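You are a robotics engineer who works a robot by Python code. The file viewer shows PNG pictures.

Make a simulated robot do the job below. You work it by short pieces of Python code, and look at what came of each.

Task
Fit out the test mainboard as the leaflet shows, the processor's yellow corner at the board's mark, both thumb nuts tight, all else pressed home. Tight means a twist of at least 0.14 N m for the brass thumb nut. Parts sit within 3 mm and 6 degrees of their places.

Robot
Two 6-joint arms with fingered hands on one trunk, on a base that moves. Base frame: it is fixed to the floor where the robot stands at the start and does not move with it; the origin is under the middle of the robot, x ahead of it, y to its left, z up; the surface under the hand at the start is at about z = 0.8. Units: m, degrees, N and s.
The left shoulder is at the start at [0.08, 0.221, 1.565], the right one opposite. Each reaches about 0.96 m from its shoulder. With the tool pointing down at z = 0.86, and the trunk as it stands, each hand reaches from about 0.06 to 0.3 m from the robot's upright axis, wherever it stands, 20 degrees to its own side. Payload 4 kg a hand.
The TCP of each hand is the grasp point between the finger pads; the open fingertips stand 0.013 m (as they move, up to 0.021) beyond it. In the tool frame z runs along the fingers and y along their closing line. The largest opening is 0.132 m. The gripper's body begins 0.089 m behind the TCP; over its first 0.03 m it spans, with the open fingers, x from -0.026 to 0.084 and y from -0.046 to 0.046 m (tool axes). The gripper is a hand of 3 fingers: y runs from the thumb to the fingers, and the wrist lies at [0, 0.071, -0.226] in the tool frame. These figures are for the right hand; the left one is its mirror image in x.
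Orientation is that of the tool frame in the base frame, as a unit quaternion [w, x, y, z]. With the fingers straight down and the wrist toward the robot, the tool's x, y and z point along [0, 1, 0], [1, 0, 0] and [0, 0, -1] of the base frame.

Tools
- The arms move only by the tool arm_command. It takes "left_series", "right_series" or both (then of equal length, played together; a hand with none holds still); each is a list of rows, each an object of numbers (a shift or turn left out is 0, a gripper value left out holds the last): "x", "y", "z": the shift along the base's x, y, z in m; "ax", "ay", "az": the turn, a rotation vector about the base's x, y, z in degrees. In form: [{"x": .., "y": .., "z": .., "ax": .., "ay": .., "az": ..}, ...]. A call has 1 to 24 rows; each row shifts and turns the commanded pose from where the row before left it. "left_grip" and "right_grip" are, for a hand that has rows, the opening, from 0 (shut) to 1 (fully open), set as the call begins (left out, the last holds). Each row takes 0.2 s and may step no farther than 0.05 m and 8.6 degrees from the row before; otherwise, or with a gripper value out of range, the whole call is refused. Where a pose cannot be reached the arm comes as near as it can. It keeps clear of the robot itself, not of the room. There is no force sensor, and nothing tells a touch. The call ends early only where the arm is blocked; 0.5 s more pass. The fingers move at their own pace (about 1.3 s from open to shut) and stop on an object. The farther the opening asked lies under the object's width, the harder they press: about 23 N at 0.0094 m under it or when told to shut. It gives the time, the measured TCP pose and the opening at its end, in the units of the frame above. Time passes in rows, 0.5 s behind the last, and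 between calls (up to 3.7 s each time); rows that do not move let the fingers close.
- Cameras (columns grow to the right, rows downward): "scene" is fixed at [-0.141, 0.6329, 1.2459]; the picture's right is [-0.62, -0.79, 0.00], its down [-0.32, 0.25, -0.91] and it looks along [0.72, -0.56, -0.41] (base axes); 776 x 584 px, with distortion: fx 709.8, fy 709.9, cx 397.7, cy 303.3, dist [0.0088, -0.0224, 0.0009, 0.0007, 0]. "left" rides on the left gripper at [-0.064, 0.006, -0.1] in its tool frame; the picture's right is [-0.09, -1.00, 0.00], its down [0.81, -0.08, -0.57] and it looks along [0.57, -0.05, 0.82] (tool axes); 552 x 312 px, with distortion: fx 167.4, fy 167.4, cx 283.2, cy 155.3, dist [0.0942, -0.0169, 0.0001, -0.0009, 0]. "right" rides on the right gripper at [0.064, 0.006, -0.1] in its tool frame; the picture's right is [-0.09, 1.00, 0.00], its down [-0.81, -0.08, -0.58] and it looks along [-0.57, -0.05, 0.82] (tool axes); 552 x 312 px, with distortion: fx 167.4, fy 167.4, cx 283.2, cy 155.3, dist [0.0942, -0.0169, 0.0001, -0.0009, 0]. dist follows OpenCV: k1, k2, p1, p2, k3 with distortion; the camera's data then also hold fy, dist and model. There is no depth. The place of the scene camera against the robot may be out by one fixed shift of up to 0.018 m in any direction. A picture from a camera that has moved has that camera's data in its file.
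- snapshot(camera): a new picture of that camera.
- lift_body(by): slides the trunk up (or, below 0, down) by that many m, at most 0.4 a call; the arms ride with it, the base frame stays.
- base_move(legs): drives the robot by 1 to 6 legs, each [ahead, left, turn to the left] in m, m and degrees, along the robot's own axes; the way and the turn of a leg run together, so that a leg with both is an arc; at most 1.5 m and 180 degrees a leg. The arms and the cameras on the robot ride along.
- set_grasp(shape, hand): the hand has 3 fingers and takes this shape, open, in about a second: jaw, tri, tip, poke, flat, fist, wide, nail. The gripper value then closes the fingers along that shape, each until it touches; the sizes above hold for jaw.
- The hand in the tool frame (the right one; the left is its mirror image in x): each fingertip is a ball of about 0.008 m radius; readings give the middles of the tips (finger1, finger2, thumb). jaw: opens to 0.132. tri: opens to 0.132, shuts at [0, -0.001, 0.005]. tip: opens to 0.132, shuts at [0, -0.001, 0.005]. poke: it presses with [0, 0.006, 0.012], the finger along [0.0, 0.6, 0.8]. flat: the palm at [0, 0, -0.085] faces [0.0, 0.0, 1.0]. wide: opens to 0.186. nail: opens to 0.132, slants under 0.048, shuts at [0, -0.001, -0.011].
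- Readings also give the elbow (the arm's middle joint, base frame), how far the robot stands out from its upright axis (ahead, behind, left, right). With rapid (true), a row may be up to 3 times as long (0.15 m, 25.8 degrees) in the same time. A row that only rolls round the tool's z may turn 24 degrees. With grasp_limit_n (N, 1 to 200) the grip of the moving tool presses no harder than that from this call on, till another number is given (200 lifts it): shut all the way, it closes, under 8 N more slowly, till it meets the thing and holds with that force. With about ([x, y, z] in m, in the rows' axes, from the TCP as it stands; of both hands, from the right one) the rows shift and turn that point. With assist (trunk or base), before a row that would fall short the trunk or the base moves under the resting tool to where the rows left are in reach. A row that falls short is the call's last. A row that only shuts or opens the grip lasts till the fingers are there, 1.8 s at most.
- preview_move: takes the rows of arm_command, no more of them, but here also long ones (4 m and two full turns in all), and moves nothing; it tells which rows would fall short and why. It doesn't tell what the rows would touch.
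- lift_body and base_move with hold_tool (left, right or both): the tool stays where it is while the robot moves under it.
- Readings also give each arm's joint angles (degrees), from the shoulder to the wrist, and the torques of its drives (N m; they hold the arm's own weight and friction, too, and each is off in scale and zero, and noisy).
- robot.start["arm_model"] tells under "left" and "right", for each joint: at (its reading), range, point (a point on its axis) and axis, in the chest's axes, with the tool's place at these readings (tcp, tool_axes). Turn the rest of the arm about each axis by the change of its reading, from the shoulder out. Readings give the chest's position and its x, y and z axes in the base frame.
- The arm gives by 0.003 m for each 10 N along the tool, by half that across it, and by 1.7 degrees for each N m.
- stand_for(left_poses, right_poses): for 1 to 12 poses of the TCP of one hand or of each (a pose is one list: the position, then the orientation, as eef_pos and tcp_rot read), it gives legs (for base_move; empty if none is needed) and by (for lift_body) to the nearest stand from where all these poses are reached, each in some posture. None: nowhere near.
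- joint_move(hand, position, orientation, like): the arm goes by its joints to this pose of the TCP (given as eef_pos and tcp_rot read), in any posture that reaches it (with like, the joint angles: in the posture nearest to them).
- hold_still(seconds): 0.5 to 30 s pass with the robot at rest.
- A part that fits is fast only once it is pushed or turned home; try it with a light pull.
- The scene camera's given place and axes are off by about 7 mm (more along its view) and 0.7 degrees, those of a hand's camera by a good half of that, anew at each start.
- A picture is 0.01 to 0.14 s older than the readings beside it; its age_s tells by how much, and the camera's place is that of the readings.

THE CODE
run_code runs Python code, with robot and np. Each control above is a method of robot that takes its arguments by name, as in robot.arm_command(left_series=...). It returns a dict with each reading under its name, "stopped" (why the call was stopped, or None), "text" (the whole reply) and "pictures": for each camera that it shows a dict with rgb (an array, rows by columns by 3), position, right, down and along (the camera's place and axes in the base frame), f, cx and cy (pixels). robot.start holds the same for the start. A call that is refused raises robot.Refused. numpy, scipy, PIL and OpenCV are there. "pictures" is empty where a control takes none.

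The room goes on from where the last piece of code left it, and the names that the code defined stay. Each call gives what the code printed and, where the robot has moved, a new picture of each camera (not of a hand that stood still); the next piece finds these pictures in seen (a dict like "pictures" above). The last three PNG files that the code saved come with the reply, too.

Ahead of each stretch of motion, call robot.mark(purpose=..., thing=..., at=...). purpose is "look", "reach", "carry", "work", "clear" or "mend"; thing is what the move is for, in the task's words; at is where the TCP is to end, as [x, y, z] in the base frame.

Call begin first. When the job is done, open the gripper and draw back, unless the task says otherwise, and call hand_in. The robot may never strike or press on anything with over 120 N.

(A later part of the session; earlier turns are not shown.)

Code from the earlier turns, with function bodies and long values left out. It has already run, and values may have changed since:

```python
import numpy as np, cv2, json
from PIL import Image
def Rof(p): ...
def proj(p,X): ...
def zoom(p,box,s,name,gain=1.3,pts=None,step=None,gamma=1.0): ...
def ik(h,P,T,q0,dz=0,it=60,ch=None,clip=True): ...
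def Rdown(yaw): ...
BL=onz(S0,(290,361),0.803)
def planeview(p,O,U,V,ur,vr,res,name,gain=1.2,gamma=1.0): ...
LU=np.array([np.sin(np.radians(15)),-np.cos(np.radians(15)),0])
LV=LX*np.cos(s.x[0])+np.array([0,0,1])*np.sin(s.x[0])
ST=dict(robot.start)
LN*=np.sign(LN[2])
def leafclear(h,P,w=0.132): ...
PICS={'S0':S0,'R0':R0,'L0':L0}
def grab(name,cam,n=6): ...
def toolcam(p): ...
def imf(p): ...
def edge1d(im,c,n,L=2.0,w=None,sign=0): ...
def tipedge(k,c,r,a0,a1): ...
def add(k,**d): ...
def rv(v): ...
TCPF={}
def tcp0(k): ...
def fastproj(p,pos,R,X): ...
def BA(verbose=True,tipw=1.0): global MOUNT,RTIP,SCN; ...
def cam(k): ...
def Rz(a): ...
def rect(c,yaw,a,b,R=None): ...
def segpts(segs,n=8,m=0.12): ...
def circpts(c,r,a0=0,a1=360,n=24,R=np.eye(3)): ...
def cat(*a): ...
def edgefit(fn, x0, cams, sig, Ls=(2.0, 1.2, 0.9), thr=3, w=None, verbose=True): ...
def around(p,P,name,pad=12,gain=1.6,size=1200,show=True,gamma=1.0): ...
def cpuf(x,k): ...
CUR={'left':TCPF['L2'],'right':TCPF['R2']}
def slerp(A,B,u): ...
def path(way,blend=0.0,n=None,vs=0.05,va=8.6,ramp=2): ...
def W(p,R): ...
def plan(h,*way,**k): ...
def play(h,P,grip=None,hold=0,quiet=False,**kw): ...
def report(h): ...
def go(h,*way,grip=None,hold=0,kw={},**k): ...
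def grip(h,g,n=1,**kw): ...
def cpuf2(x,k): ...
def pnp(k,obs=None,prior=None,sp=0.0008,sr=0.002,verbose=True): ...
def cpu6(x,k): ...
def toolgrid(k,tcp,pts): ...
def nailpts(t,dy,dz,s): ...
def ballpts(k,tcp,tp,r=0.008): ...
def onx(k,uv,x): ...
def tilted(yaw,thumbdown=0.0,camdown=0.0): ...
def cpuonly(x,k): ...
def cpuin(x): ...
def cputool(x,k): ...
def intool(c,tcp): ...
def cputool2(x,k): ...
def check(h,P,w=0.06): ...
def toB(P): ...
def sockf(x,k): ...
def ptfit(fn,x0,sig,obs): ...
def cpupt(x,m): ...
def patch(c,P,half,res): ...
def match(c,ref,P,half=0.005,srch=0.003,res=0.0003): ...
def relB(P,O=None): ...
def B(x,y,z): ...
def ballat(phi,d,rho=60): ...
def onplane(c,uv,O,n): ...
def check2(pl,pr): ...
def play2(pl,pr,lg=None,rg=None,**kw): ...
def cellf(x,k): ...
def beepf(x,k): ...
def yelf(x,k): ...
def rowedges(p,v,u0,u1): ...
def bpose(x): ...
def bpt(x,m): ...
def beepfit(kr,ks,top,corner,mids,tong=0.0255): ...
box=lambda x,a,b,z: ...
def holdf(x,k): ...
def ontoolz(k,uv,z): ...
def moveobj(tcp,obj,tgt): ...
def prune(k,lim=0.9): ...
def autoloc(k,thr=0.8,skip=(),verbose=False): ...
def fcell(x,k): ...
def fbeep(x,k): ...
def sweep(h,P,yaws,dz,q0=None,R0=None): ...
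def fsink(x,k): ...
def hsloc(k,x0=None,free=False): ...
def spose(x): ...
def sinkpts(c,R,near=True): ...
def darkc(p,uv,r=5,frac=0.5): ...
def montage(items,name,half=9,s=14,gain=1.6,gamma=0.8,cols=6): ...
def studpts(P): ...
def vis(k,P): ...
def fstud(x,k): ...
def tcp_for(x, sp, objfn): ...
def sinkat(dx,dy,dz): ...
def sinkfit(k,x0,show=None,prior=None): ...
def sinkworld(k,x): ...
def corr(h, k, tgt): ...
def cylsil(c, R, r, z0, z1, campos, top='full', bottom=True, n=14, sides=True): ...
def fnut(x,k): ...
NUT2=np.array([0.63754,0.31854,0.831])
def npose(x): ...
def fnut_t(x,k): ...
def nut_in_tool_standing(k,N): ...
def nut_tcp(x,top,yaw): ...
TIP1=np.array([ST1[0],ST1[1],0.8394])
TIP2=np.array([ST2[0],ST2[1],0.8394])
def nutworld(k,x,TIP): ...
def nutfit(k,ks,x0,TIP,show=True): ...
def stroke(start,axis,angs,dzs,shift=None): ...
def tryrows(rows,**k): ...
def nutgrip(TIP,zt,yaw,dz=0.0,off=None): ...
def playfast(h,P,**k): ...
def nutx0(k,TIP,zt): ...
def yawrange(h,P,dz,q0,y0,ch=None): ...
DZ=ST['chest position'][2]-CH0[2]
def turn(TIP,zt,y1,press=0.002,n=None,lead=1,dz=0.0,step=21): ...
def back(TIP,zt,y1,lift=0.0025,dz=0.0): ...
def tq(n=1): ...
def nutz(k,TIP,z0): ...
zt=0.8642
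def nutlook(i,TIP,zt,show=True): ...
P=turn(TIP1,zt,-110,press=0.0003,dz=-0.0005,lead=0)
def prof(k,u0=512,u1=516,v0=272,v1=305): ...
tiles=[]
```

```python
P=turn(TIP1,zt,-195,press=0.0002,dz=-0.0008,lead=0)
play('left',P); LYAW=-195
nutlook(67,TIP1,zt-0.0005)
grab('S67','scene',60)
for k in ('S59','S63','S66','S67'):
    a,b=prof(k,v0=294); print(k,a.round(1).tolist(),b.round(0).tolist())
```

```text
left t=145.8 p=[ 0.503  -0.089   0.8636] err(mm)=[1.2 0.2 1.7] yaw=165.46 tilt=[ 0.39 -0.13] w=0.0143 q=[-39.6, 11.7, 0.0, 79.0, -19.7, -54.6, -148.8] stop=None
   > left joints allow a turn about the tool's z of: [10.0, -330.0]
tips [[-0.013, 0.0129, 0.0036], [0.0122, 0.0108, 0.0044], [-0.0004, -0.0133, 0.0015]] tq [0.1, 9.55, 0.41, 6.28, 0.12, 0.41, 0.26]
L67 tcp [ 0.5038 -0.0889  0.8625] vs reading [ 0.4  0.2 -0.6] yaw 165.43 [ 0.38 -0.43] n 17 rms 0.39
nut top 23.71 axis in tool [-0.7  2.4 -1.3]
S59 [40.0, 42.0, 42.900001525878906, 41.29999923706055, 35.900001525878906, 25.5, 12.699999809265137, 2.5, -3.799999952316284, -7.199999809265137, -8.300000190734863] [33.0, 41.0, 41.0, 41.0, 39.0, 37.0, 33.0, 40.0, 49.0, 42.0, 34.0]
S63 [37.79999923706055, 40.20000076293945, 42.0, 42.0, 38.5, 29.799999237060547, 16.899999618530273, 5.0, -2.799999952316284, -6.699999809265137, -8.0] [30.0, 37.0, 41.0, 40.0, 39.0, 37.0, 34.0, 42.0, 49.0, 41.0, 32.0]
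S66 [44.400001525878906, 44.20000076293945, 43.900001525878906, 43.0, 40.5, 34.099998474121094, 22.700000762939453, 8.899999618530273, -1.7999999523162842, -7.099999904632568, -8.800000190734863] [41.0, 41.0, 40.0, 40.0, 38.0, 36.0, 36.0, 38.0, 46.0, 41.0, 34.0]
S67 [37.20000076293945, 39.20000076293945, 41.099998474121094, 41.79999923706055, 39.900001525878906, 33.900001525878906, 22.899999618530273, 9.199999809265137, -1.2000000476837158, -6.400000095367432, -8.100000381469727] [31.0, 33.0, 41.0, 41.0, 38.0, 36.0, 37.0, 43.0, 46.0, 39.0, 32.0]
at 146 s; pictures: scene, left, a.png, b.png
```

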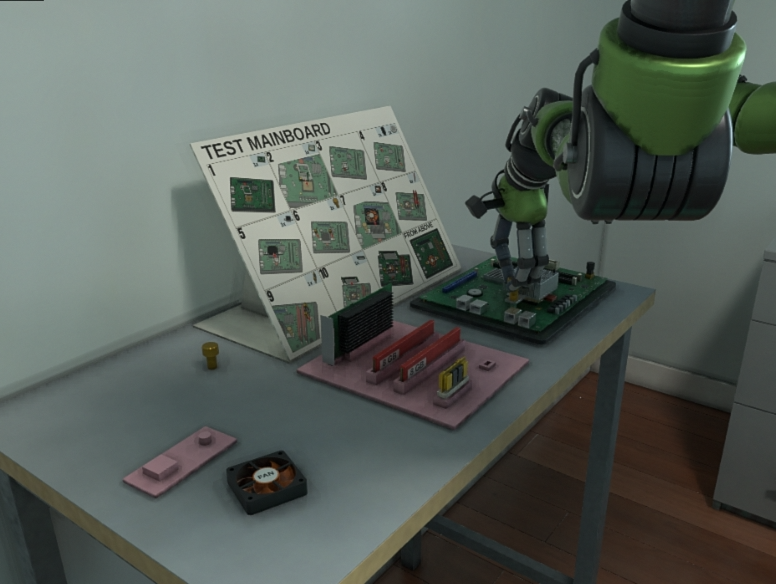

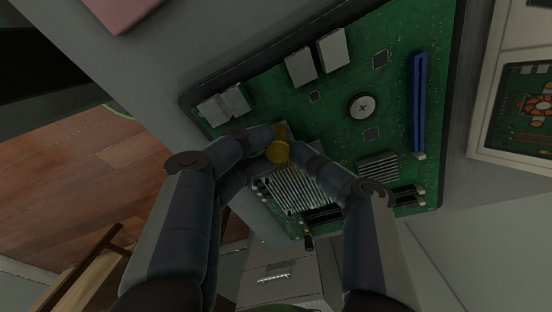

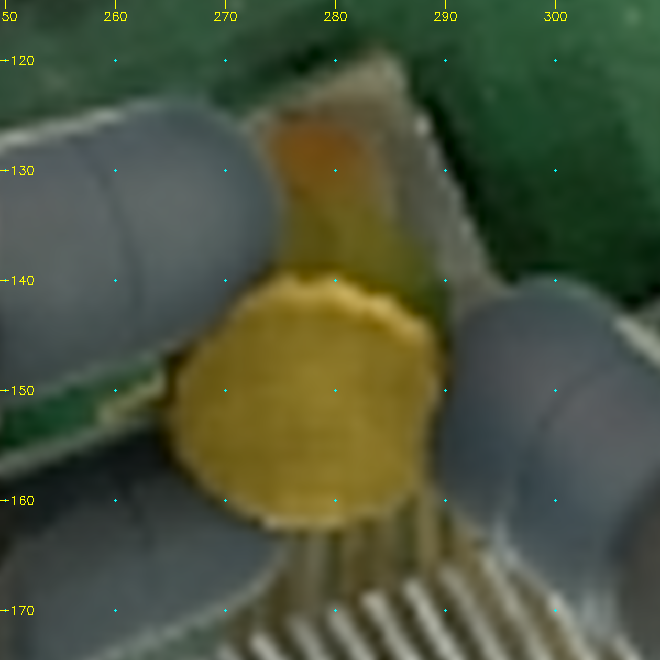

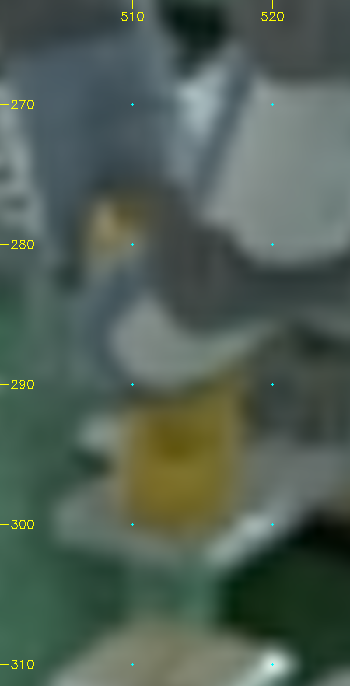

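```python
zt=0.8636
P=back(TIP1,zt,134,dz=0.0003)
play('left',P,grip=0.023/0.132); LYAW=134
nutlook(68,TIP1,zt,False)
P=turn(TIP1,zt,-10,press=0.0008,dz=0.0003)
play('left',P,grip=0.0,grasp_limit_n=18); LYAW=-10
nutlook(69,TIP1,zt-0.0003)
def botedge(k,u0=512,u1=516,v0=294,v1=305,lev=20):
    a,b=prof(k,u0,u1,v0,v1); i=np.where((a[:-1]>lev)&(a[1:]<=lev))[0][-1]; return round(float(v0+i+(a[i]-lev)/(a[i]-a[i+1])),2)
grab('S69','scene',40); print([(k,botedge(k)) for k in ('S58','S61','S65','S66','S67','S68','S69')])
```

```text
left t=149.6 p=[ 0.5039 -0.0903  0.8637] err(mm)=[ 2.8 -0.5  1.1] yaw=134.31 tilt=[ 0.32 -0.49] w=0.0216 q=[-34.9, 10.8, 0.0, 80.3, 9.0, -51.3, 166.1] stop=None
   > left joints allow a turn about the tool's z of: [340.0, 0.0]
tips [[-0.0113, 0.0177, 0.0048], [0.0119, 0.0152, 0.0048], [0.0005, -0.0163, 0.0016]] tq [0.16, 10.23, 0.32, 6.4, 0.01, 0.77, 0.27]
L68 tcp [ 0.5029 -0.0894  0.8633] vs reading [-0.7  0.5 -0. ] yaw 134.25 [ 0.35 -0.57] n 11 rms 0.35
nut top 23.93 axis in tool [-0.4  2.  -0.3]
left t=152.6 p=[ 0.4996 -0.0861  0.8625] err(mm)=[1.  1.1 0.7] yaw=350.18 tilt=[-0.51 -0.28] w=0.0142 q=[-33.1, 37.9, 0.0, 38.1, 16.3, -113.0, 24.4] stop=None
   > left joints allow a turn about the tool's z of: [200.0, -140.0]
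tips [[-0.0122, 0.0117, 0.0053], [0.012, 0.0111, 0.0042], [-0.0002, -0.0138, 0.0017]] tq [-1.9, 14.91, 0.06, 3.47, 0.8, -0.61, 0.01]
L69 tcp [ 0.5    -0.087   0.8627] vs reading [ 0.2 -0.3 -0.4] yaw 350.05 [-0.61 -0.21] n 3 rms 0.51
nut top 23.79 axis in tool [-0.4  1.8 -0.7]
[('S58', 299.17), ('S61', 299.52), ('S65', 300.15), ('S66', 300.19), ('S67', 300.21), ('S68', 300.1), ('S69', 300.38)]
at 153 s; pictures: scene, left, a.png, b.png
```

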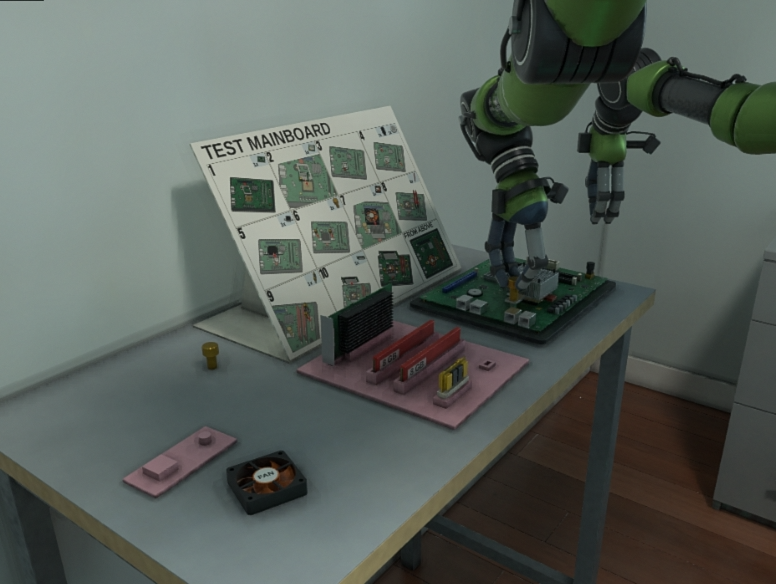

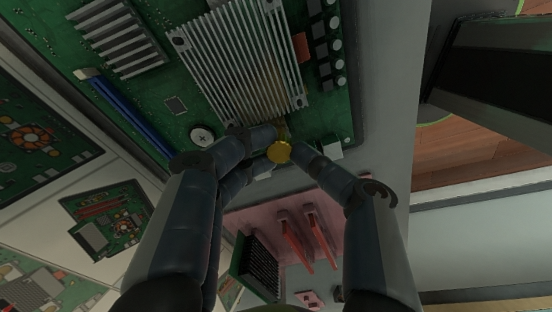

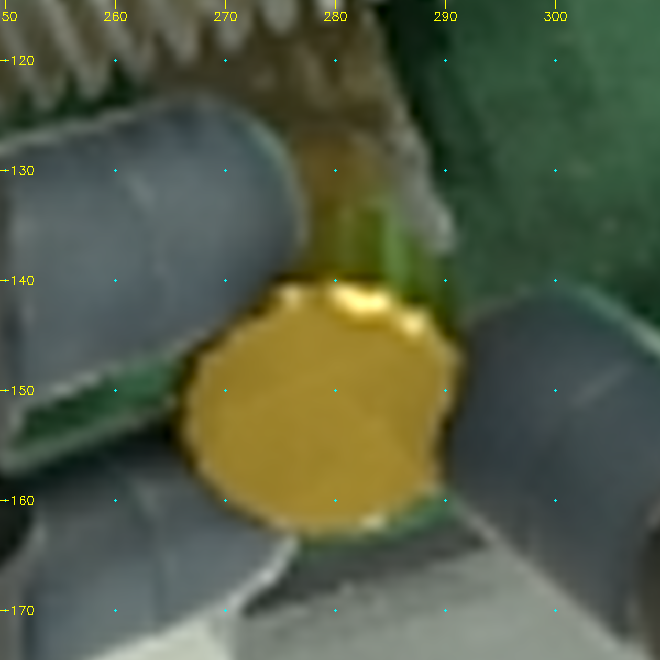

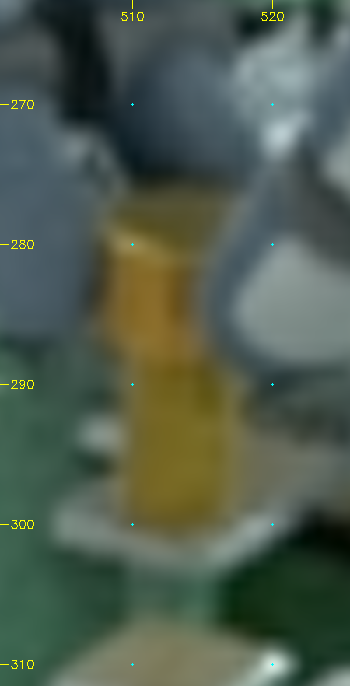

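```python
P=turn(TIP1,zt,-110,press=0.0,dz=0.0003,lead=0)
play('left',P); LYAW=-110
nutlook(70,TIP1,zt-0.0005)
grab('S70','scene',40); print([(k,botedge(k)) for k in ('S62','S66','S70')])
```

```text
left t=154.4 p=[ 0.5028 -0.0862  0.8611] err(mm)=[ 1.4  0.4 -1.5] yaw=250.41 tilt=[-0.62  0.46] w=0.0142 q=[-43.2, 28.2, 0.0, 54.8, -36.7, -99.7, -67.5] stop=None
   > left joints allow a turn about the tool's z of: [100.0, -240.0]
tips [[-0.0122, 0.0117, 0.0053], [0.012, 0.0111, 0.0042], [-0.0002, -0.0138, 0.0017]] tq [-0.31, 12.97, 0.39, 4.73, -0.22, -1.02, -0.2]
L70 tcp [ 0.5026 -0.0862  0.863 ] vs reading [-0.1 -0.2  1. ] yaw 250.41 [-0.53  0.36] n 7 rms 0.42
nut top 23.48 axis in tool [-0.3  1.6 -0.1]
[('S62', 299.78), ('S66', 300.19), ('S70', 300.7)]
at 154 s; pictures: scene, left, a.png, b.png
```

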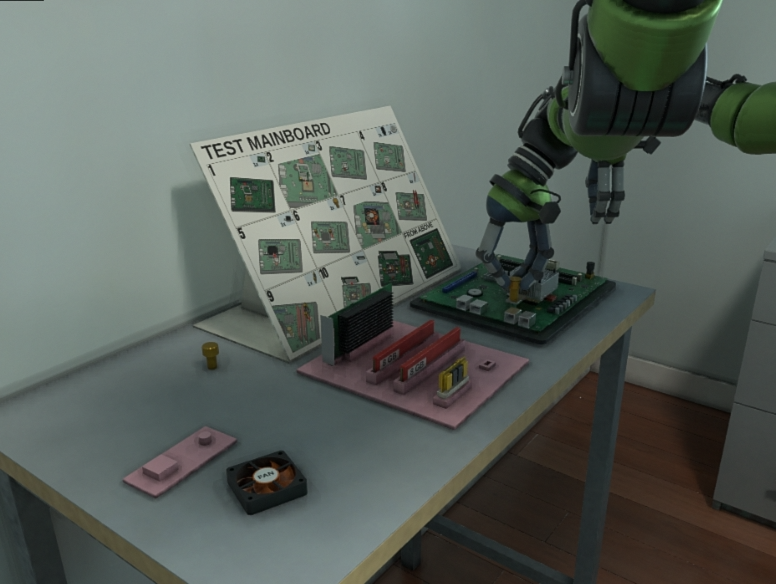

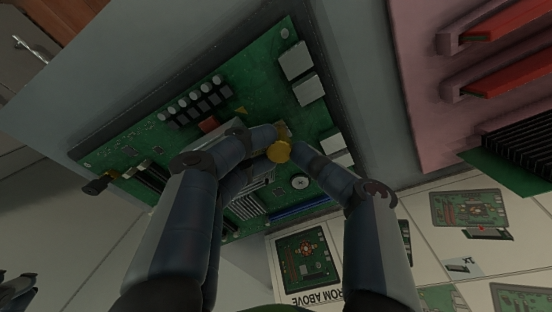

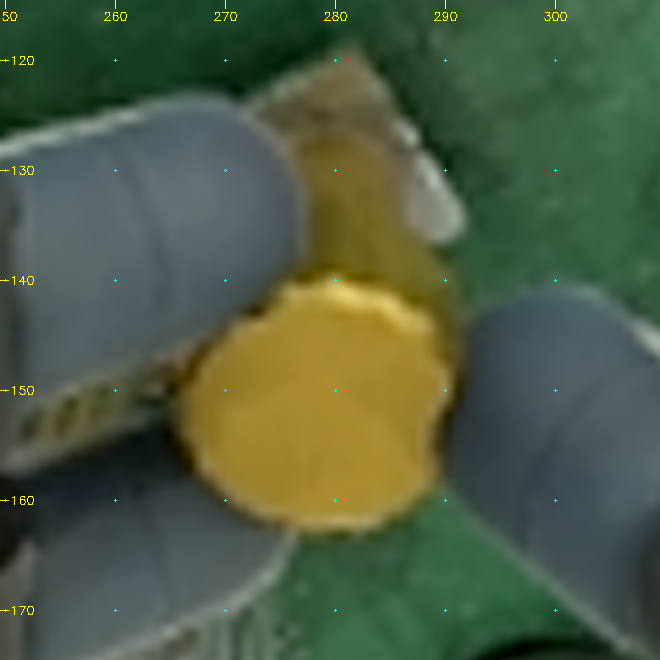

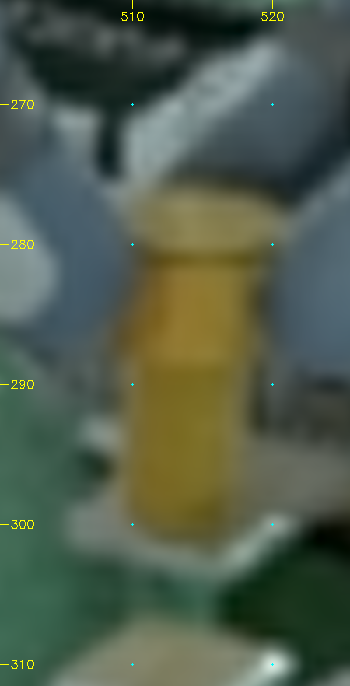

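```python
P=turn(TIP1,zt,-165,press=0.0,dz=0.0003,lead=0,step=14)
play('left',P); LYAW=-165
nutlook(71,TIP1,zt-0.0005)
grab('S71','scene',40); print([(k,botedge(k)) for k in ('S63','S67','S70','S71')])
```

```text
left t=155.8 p=[ 0.5027 -0.0888  0.8637] err(mm)=[ 0.6 -0.6  1.1] yaw=195.37 tilt=[-0.09  0.64] w=0.0143 q=[-43.0, 16.0, 0.0, 73.3, -36.0, -69.9, -115.0] stop=None
   > left joints allow a turn about the tool's z of: [40.0, -300.0]
tips [[-0.0122, 0.0113, 0.0049], [0.0119, 0.0102, 0.0039], [-0.0002, -0.0138, 0.0017]] tq [0.65, 8.72, 0.66, 5.03, -0.36, -0.57, -0.2]
L71 tcp [ 0.503  -0.0878  0.8625] vs reading [ 0.1  0.7 -0.8] yaw 195.50 [-0.13  0.35] n 15 rms 0.42
nut top 23.77 axis in tool [-0.5  1.2 -0.6]
[('S63', 299.76), ('S67', 300.21), ('S70', 300.7), ('S71', 300.55)]
at 156 s; pictures: scene, left, a.png, b.png
```

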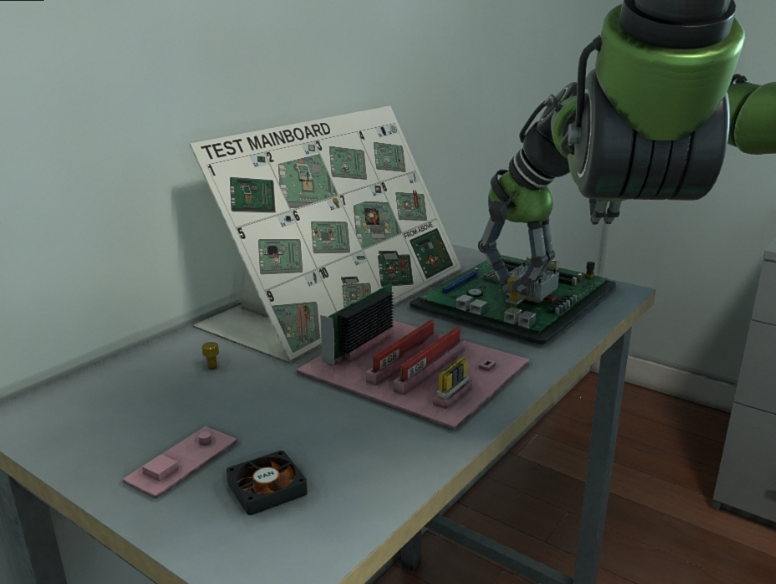

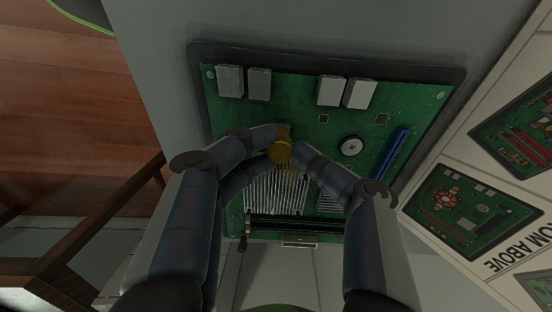

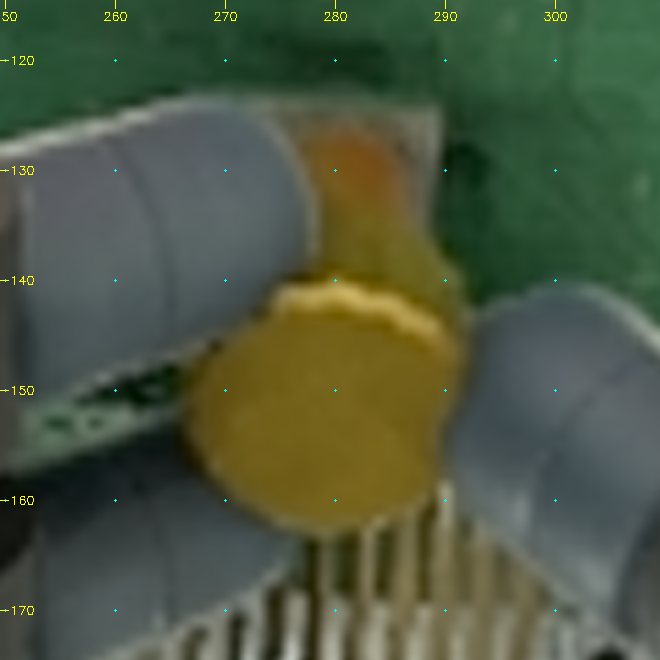

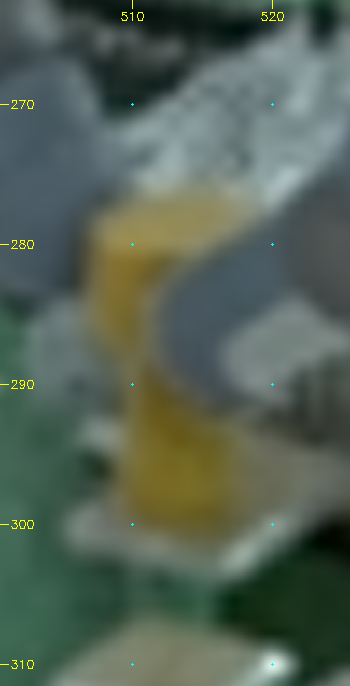

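```python
print(BL,LU,LV,LN)
best=[]
for nm,(u,v) in dict(p7=(0.265,0.135),above=(0.37,0.045),fin=(0.265,0.045),p9=(0.055,0.045),p8=(0.37,0.135)).items():
    X=BL+LU*u+LV*v; sc=[]
    for k in PICS:
        if k[0]=='S': continue
        c=cam(k); d=X-c['position']
        if d@Rof(c)[:,2]<=0: continue
        uv=proj(c,[X,X+0.001*LU,X+0.001*LV])
        if 15<uv[0,0]<537 and 15<uv[0,1]<297:
            J=np.array([uv[1]-uv[0],uv[2]-uv[0]]); sc.append((round(float(np.linalg.svd(J)[1][1]),2),k,uv[0].round().tolist()))
    print(nm,sorted(sc,reverse=True)[:8])
```

```text
[0.5851 0.2416 0.803 ] [ 0.2588 -0.9659  0.    ] [0.4851 0.13   0.8648] [-0.8353 -0.2238  0.5022]
p7 [(1.05, 'L65', [526.0, 133.0]), (0.34, 'L71', [359.0, 163.0]), (0.3, 'R1', [310.0, 239.0]), (0.12, 'L1', [356.0, 262.0])]
above [(0.94, 'L53', [444.0, 30.0]), (0.8, 'L71', [447.0, 212.0]), (0.73, 'R24', [56.0, 234.0]), (0.63, 'L70', [300.0, 257.0]), (0.63, 'L66', [298.0, 256.0]), (0.63, 'L62', [299.0, 256.0]), (0.62, 'R37', [305.0, 278.0]), (0.62, 'R36', [305.0, 279.0])]
fin [(0.96, 'L45', [55.0, 218.0]), (0.95, 'L44', [56.0, 216.0]), (0.93, 'L58', [105.0, 201.0]), (0.9, 'L43', [71.0, 203.0]), (0.89, 'L69', [123.0, 214.0]), (0.88, 'L61', [123.0, 213.0]), (0.88, 'L42', [77.0, 198.0]), (0.81, 'R27', [128.0, 279.0])]
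p9 [(0.62, 'R27', [291.0, 284.0]), (0.57, 'R24', [288.0, 260.0]), (0.43, 'L54', [95.0, 249.0]), (0.42, 'L56', [100.0, 257.0]), (0.41, 'L65', [117.0, 263.0]), (0.41, 'L48', [145.0, 193.0]), (0.39, 'R33', [484.0, 294.0]), (0.39, 'R32', [484.0, 294.0])]
p8 [(0.94, 'R0', [369.0, 17.0]), (0.5, 'L61', [135.0, 178.0]), (0.47, 'L69', [142.0, 178.0]), (0.44, 'R2', [277.0, 290.0]), (0.44, 'R14', [277.0, 291.0]), (0.34, 'R1', [278.0, 231.0]), (0.09, 'L1', [354.0, 277.0])]
at 156 s; pictures: none, as the robot has not moved
```

```python
T=[planeview(cam(k),BL,LU,LV,(0.31,0.425),(0.0,0.10),0.00016,None,gain=1.5,gamma=0.75) for k in ('L61','L69','L71','R0')]
Image.fromarray(np.vstack([np.hstack(T[:2]),np.hstack(T[2:])])).save('a.png')
T=[planeview(cam(k),BL,LU,LV,(0.21,0.32),(0.0,0.09),0.00016,None,gain=1.5,gamma=0.75) for k in ('L45','L58','L69','L42')]
Image.fromarray(np.vstack([np.hstack(T[:2]),np.hstack(T[2:])])).save('b.png')
T=[planeview(cam(k),BL,LU,LV,(0.21,0.32),(0.085,0.185),0.00016,None,gain=1.2,gamma=0.9) for k in ('S37','R1')]
Image.fromarray(np.hstack(T)).save('c.png')
```

```text
at 156 s; pictures: a.png, b.png, c.png
```

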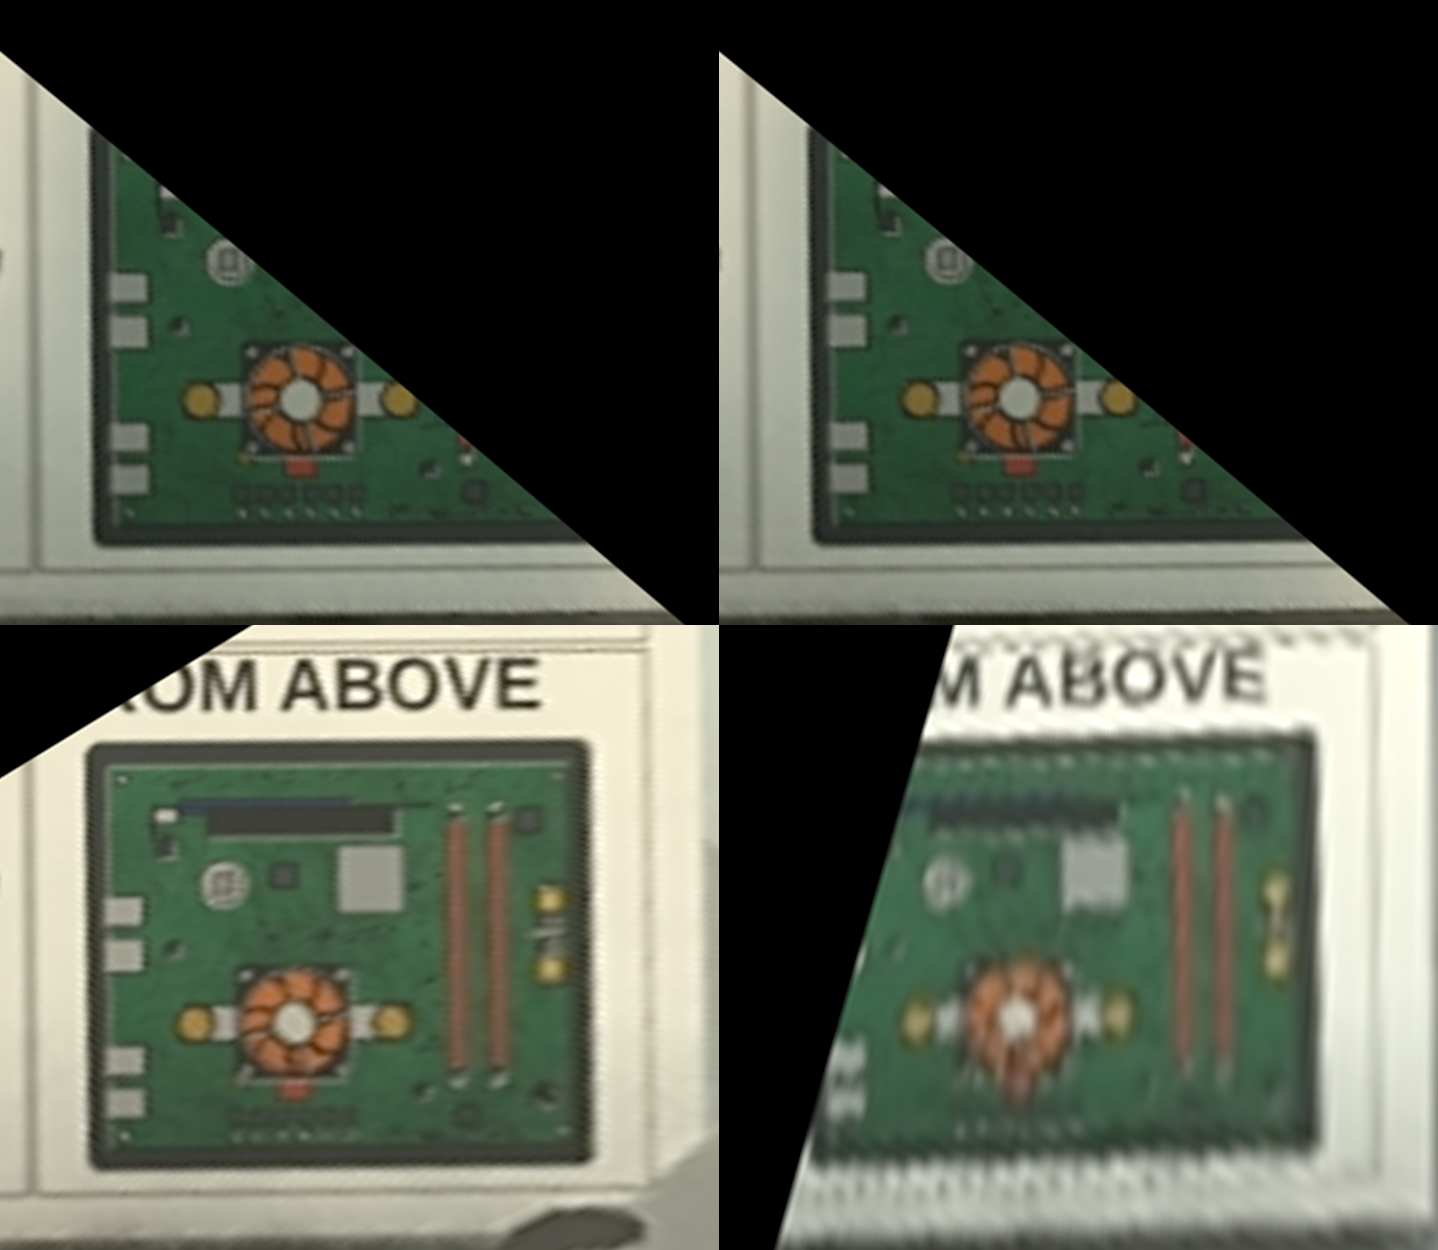

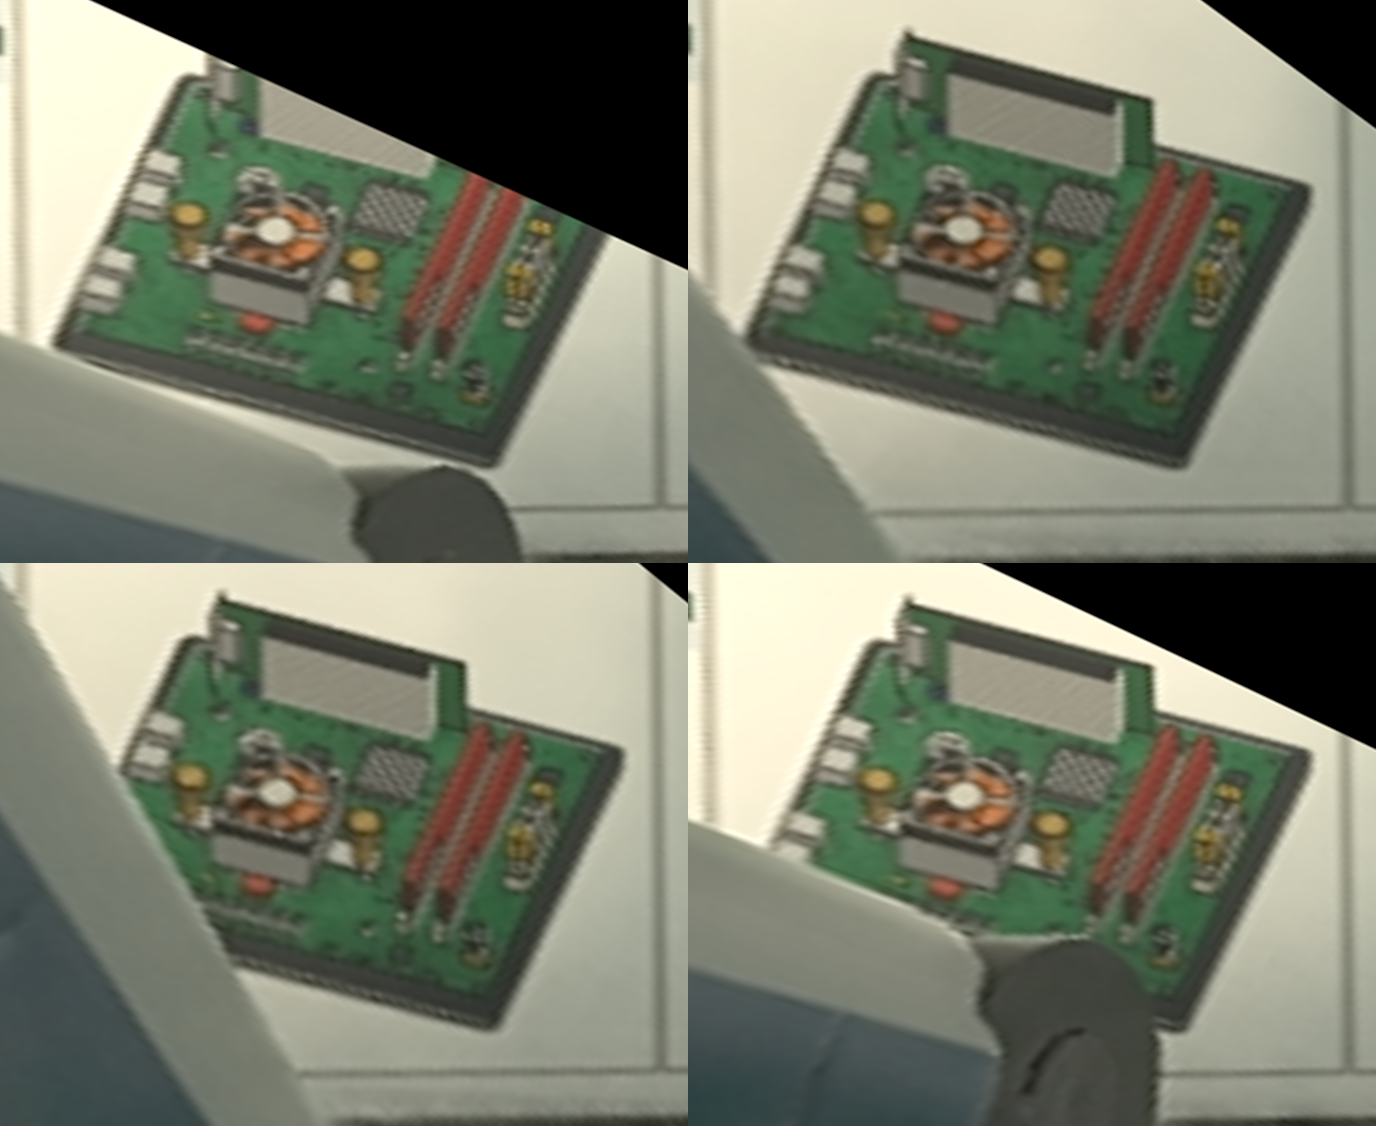

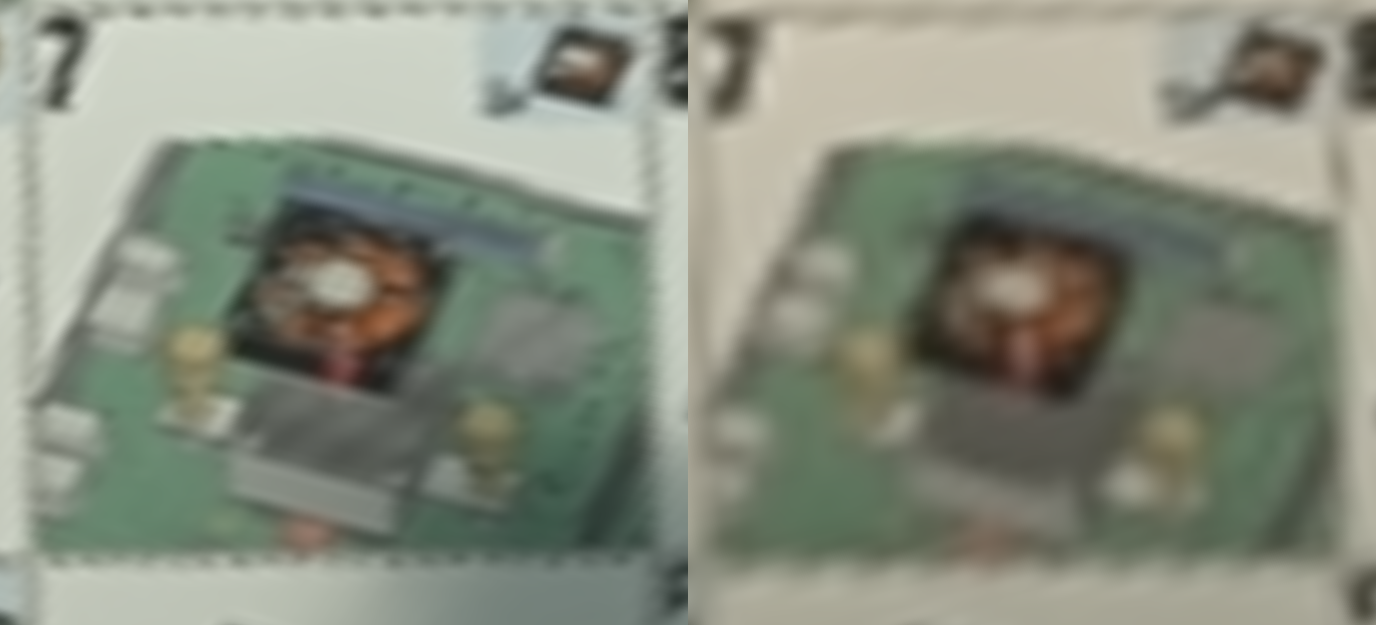

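```python
p,R=CUR['left']; OFFL=np.array([0.0015,0.0003,0.0008])
hovn=W(NUT2+[0,0,0.034]-OFFL,tilted(222,2.0))
P=[CUR['left'],W(p+[0,0,0.002],R)]
P+=path([P[-1],W(p+[0,0,0.035],R),W([0.50,0.0,0.91],200),W([0.52,0.25,0.91],220),W(NUT2+[-0.02,0.005,0.06],222),hovn],blend=0.03,n=17)[1:]
check('left',P)
q=np.array(ST['left_joint angles'],float); Q=[]
for p_,R_ in P:
    q,e=ik('left',p_,R_,q,DZ,clip=False); Q.append(q[[3,5,6]].round(0).tolist())
print(Q)
print(ik('left',NUT2,Rdown(222),q,DZ,clip=False))
qr=ST['right_joint angles']
for dz in (-0.084,-0.06,-0.04,-0.02,0,0.02):
    print(dz,yawrange('right',TIP2+[0,0,0.026],dz,qr,130),yawrange('left',TIP2+[0,0,0.026],dz,[-43,16,0,73,-36,-70,-115],180))
```

```text
rows 18 max [0.034 2.737] leaf (np.float64(0.015), np.float64(0.067))
every row is in reach
[[73.0, -69.0, -115.0], [73.0, -69.0, -115.0], [75.0, -71.0, -116.0], [80.0, -74.0, -119.0], [86.0, -75.0, -121.0], [91.0, -76.0, -123.0], [94.0, -76.0, -125.0], [96.0, -76.0, -126.0], [98.0, -75.0, -128.0], [99.0, -75.0, -129.0], [100.0, -74.0, -131.0], [101.0, -73.0, -133.0], [100.0, -72.0, -134.0], [98.0, -70.0, -136.0], [92.0, -68.0, -138.0], [85.0, -65.0, -138.0], [77.0, -62.0, -138.0], [70.0, -59.0, -137.0], [66.0, -57.0, -136.0]]
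(array([   5.6757,   21.9849,    0.    ,   58.7651,  -29.5033,  -50.625 , -130.8616]), np.float64(1.9140437756794873e-08))
-0.084 [(175, [94.0, -54.0, -167.0]), (61, [71.0, -113.0, -56.0])] [(219, [24.0, -73.0, -78.0]), (144, [58.0, -45.0, -170.0])]
-0.06 [(178, [90.0, -50.0, -170.0]), (52, [63.0, -113.0, -46.0])] [(204, [26.0, -63.0, -88.0]), (144, [52.0, -40.0, -169.0])]
-0.04 [(178, [86.0, -47.0, -170.0]), (40, [56.0, -113.0, -33.0])] [(192, [25.0, -53.0, -96.0]), (144, [45.0, -35.0, -168.0])]
-0.02 [(178, [82.0, -43.0, -169.0]), (-170, [82.0, -43.0, 170.0])] [None, None]
0 [(178, [77.0, -40.0, -169.0]), (-170, [77.0, -40.0, 169.0])] [None, None]
0.02 [(178, [72.0, -36.0, -168.0]), (10, [22.0, -98.0, -4.0])] [None, None]
at 156 s; pictures: scene
```

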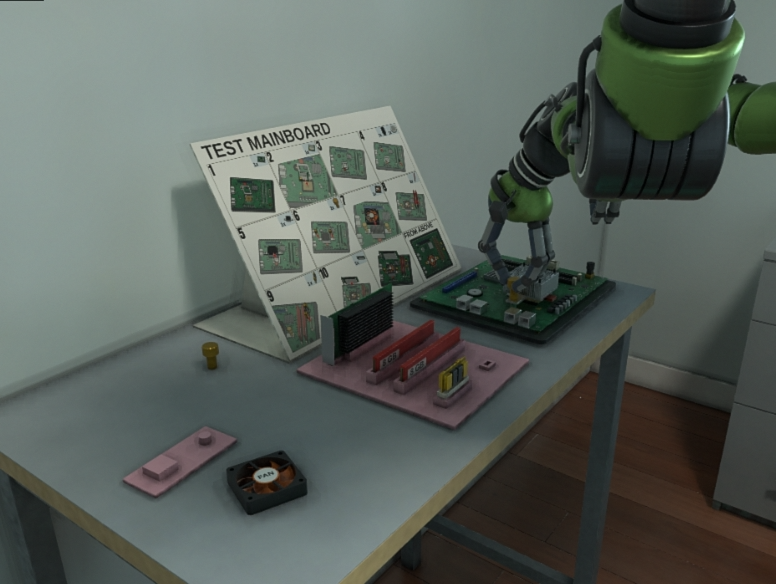

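```python
hovn=W(NUT2+[0,0,0.030]-OFFL,tilted(207,2.0))
P=[CUR['left'],W(p+[0,0,0.002],R)]
P+=path([P[-1],W(p+[0,0,0.035],R),W([0.495,0.0,0.91],198),W([0.515,0.28,0.91],207),W(NUT2+[-0.025,0.012,0.052],207),hovn],blend=0.03,n=17)[1:]
check('left',P,0.03); print([leafclear('left',[w],0.03)[0] for w in P[-8:]],leafclear('left',[W(NUT2,207)],0.03))
robot.mark(purpose='reach',thing='second brass thumb nut',at=(NUT2-[0,0,0.001]).tolist())
play('left',P,grip=0.029/0.132)
grab('L72','left',10); grab('S72','scene',16); print(ST['left_fingertips'])
x=nut_in_tool_standing('L72',NUT2)
tc=toolcam(PICS['L72']); around(tc,fnut_t(x,0)[0],'a.png',pad=22,gain=1.8,size=800,gamma=0.8)
```

```text
rows 18 max [0.036 1.323] leaf (np.float64(0.029), np.float64(0.07))
every row is in reach
[np.float64(0.084), np.float64(0.074), np.float64(0.065), np.float64(0.051), np.float64(0.051), np.float64(0.043), np.float64(0.032), np.float64(0.029)] (np.float64(0.026), np.float64(0.073))
left t=160.7 p=[0.6365 0.3175 0.8614] err(mm)=[ 0.5 -0.7  1.2] yaw=207.48 tilt=[-1.28 -0.56] w=0.0295 q=[7.7, 19.6, 0.0, 68.2, -15.5, -51.9, -154.7] stop=None
   > left joints allow a turn about the tool's z of: [10.0, -90.0]
[[-0.0118, 0.0216, 0.0053], [0.0118, 0.0228, 0.0045], [-0.0002, -0.0228, 0.004]]
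L72 nut top in tool [-1.69 -0.26 28.75] [1.74 0.09] pred [ 0.1 -1.1 30. ] [-0.002  0.03  -1.   ] [-0.002  0.025 -1.   ]
at 161 s; pictures: scene, left, a.png
```

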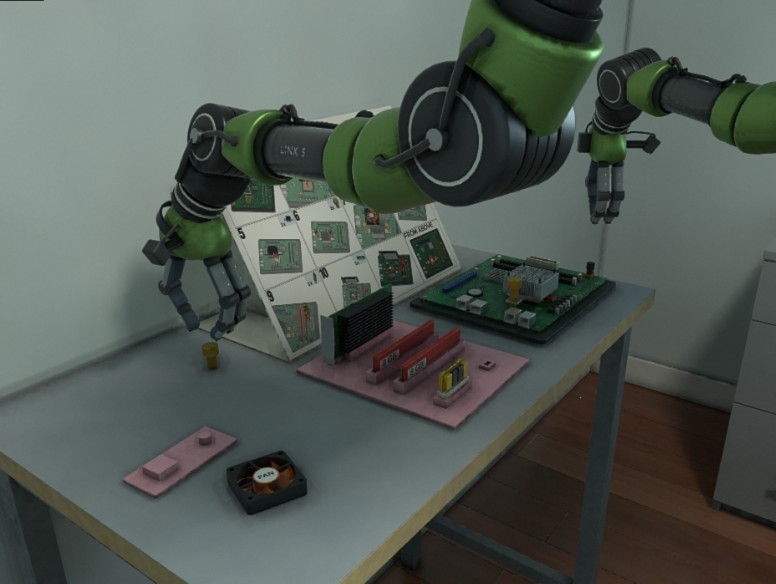

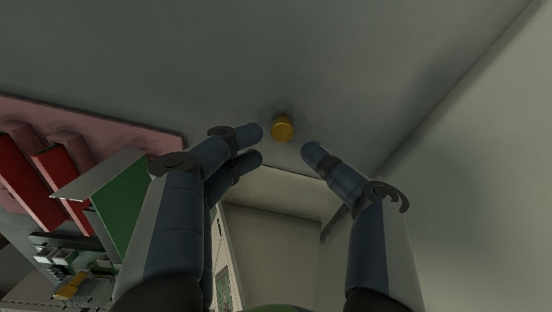

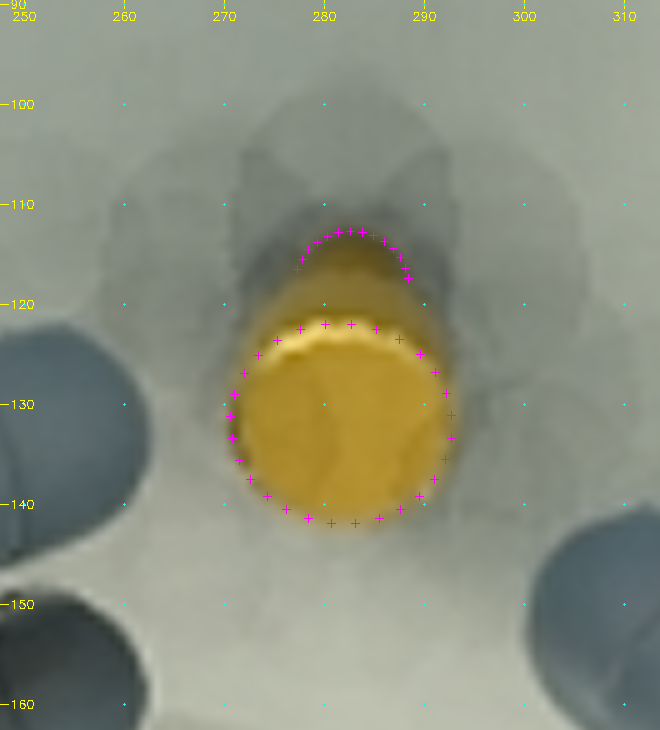

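```python
p,R=CUR['left']; Pt,Rt=tcp0('L72'); d=Rt@(np.array([-0.0012,-0.0003,0.0296])-np.array([-0.0005,0.0017,-0.0010]))
go('left',W(p+d*[1,1,0.5],R),W(p+d,R),n=4)
grab('L73','left',10); print(ST['left_fingertips'])
x=nut_in_tool_standing('L73',NUT2)
tc=toolcam(PICS['L73']); around(tc,fnut_t(x,0)[0],'a.png',pad=22,gain=1.8,size=800,gamma=0.8)
```

```text
left t=162.0 p=[0.637  0.3188 0.8312] err(mm)=[ 0.2 -0.7  1.6] yaw=207.48 tilt=[-1.28 -0.56] w=0.0295 q=[7.9, 20.7, 0.0, 61.3, -16.8, -46.3, -152.8] stop=None
   > left joints allow a turn about the tool's z of: [10.0, -70.0]
[[-0.0118, 0.0216, 0.0053], [0.0118, 0.0228, 0.0045], [-0.0002, -0.0228, 0.004]]
L73 nut top in tool [ 0.55  0.29 -0.15] [1.25 0.12] pred [ 0.5 -0.3  0.7] [-0.002  0.022 -1.   ] [-0.001  0.026 -1.   ]
at 162 s; pictures: scene, left, a.png
```

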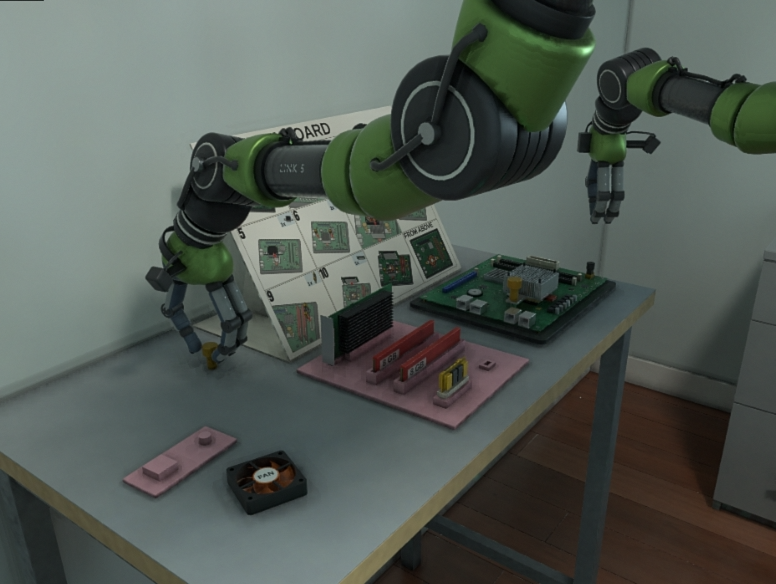

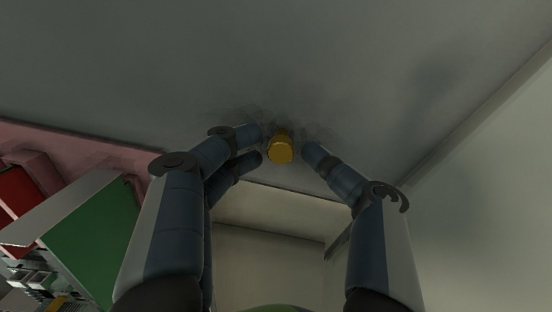

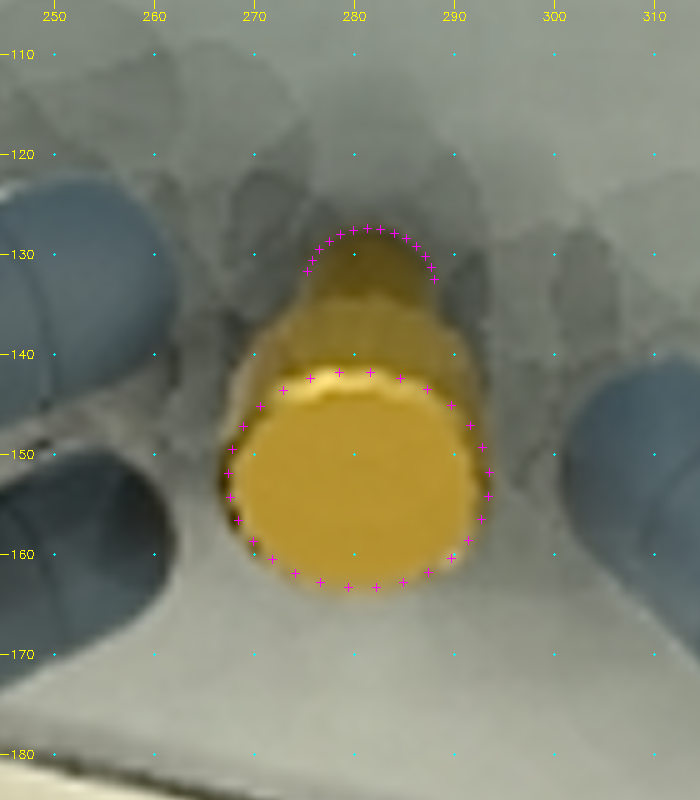

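```python
p,R=CUR['left']; d=R@(x[:3]-np.array([-0.0005,0.0017,-0.0014]))
go('left',W(p+d,R),n=1)
grab('L74','left',6); x=nut_in_tool_standing('L74',NUT2)
if abs(x[0]+0.0005)<0.0011 and abs(x[1]-0.0017)<0.0011:
    grip('left',0.0,n=1,grasp_limit_n=8)
    grab('L75','left',10); x=nut_in_tool_standing('L75',NUT2); print(ST['left_fingertips'])
    x75=edgefit(fnut_t,x,{'L75':toolcam(PICS['L75'])},[0.002,0.002,0.0005,4,4],Ls=(1.5,1.0,0.8))
    tc=toolcam(PICS['L75']); around(tc,fnut_t(x75,0)[0],'a.png',pad=22,gain=1.8,size=800,gamma=0.8)
```

```text
left t=162.7 p=[0.6393 0.3184 0.8299] err(mm)=[ 0.8 -0.8  1.6] yaw=207.48 tilt=[-1.28 -0.56] w=0.0295 q=[7.8, 21.2, 0.0, 60.3, -16.9, -45.8, -152.5] stop=None
   > left joints allow a turn about the tool's z of: [10.0, -70.0]
L74 nut top in tool [-0.42  2.08 -1.53] [1.46 0.01] pred [-0.3  1.3 -1.7] [-0.     0.025 -1.   ] [-0.002  0.025 -1.   ]
left t=164.2 p=[0.6394 0.3184 0.8295] err(mm)=[ 0.9 -0.8  1.2] yaw=207.48 tilt=[-1.28 -0.56] w=0.0122 q=[7.8, 21.2, 0.0, 60.2, -17.0, -45.8, -152.5] stop=None
   > left joints allow a turn about the tool's z of: [10.0, -70.0]
L75 nut top in tool [-0.45  1.85 -1.95] [1.24 0.3 ] pred [-0.3  1.4 -2. ] [-0.005  0.022 -1.   ] [-0.002  0.026 -1.   ]
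[[-0.0118, 0.0137, 0.0055], [0.0117, 0.0118, 0.0042], [-0.0004, -0.0152, 0.0042]]
fit [-0.00062, 0.00176, -0.0021, 0.88732, 0.63139] sd [0.00024, 8e-05, 0.00036, 0.28614, 0.25436] rms px 0.27 {'L75': '42/42'}
at 164 s; pictures: scene, left, a.png
```

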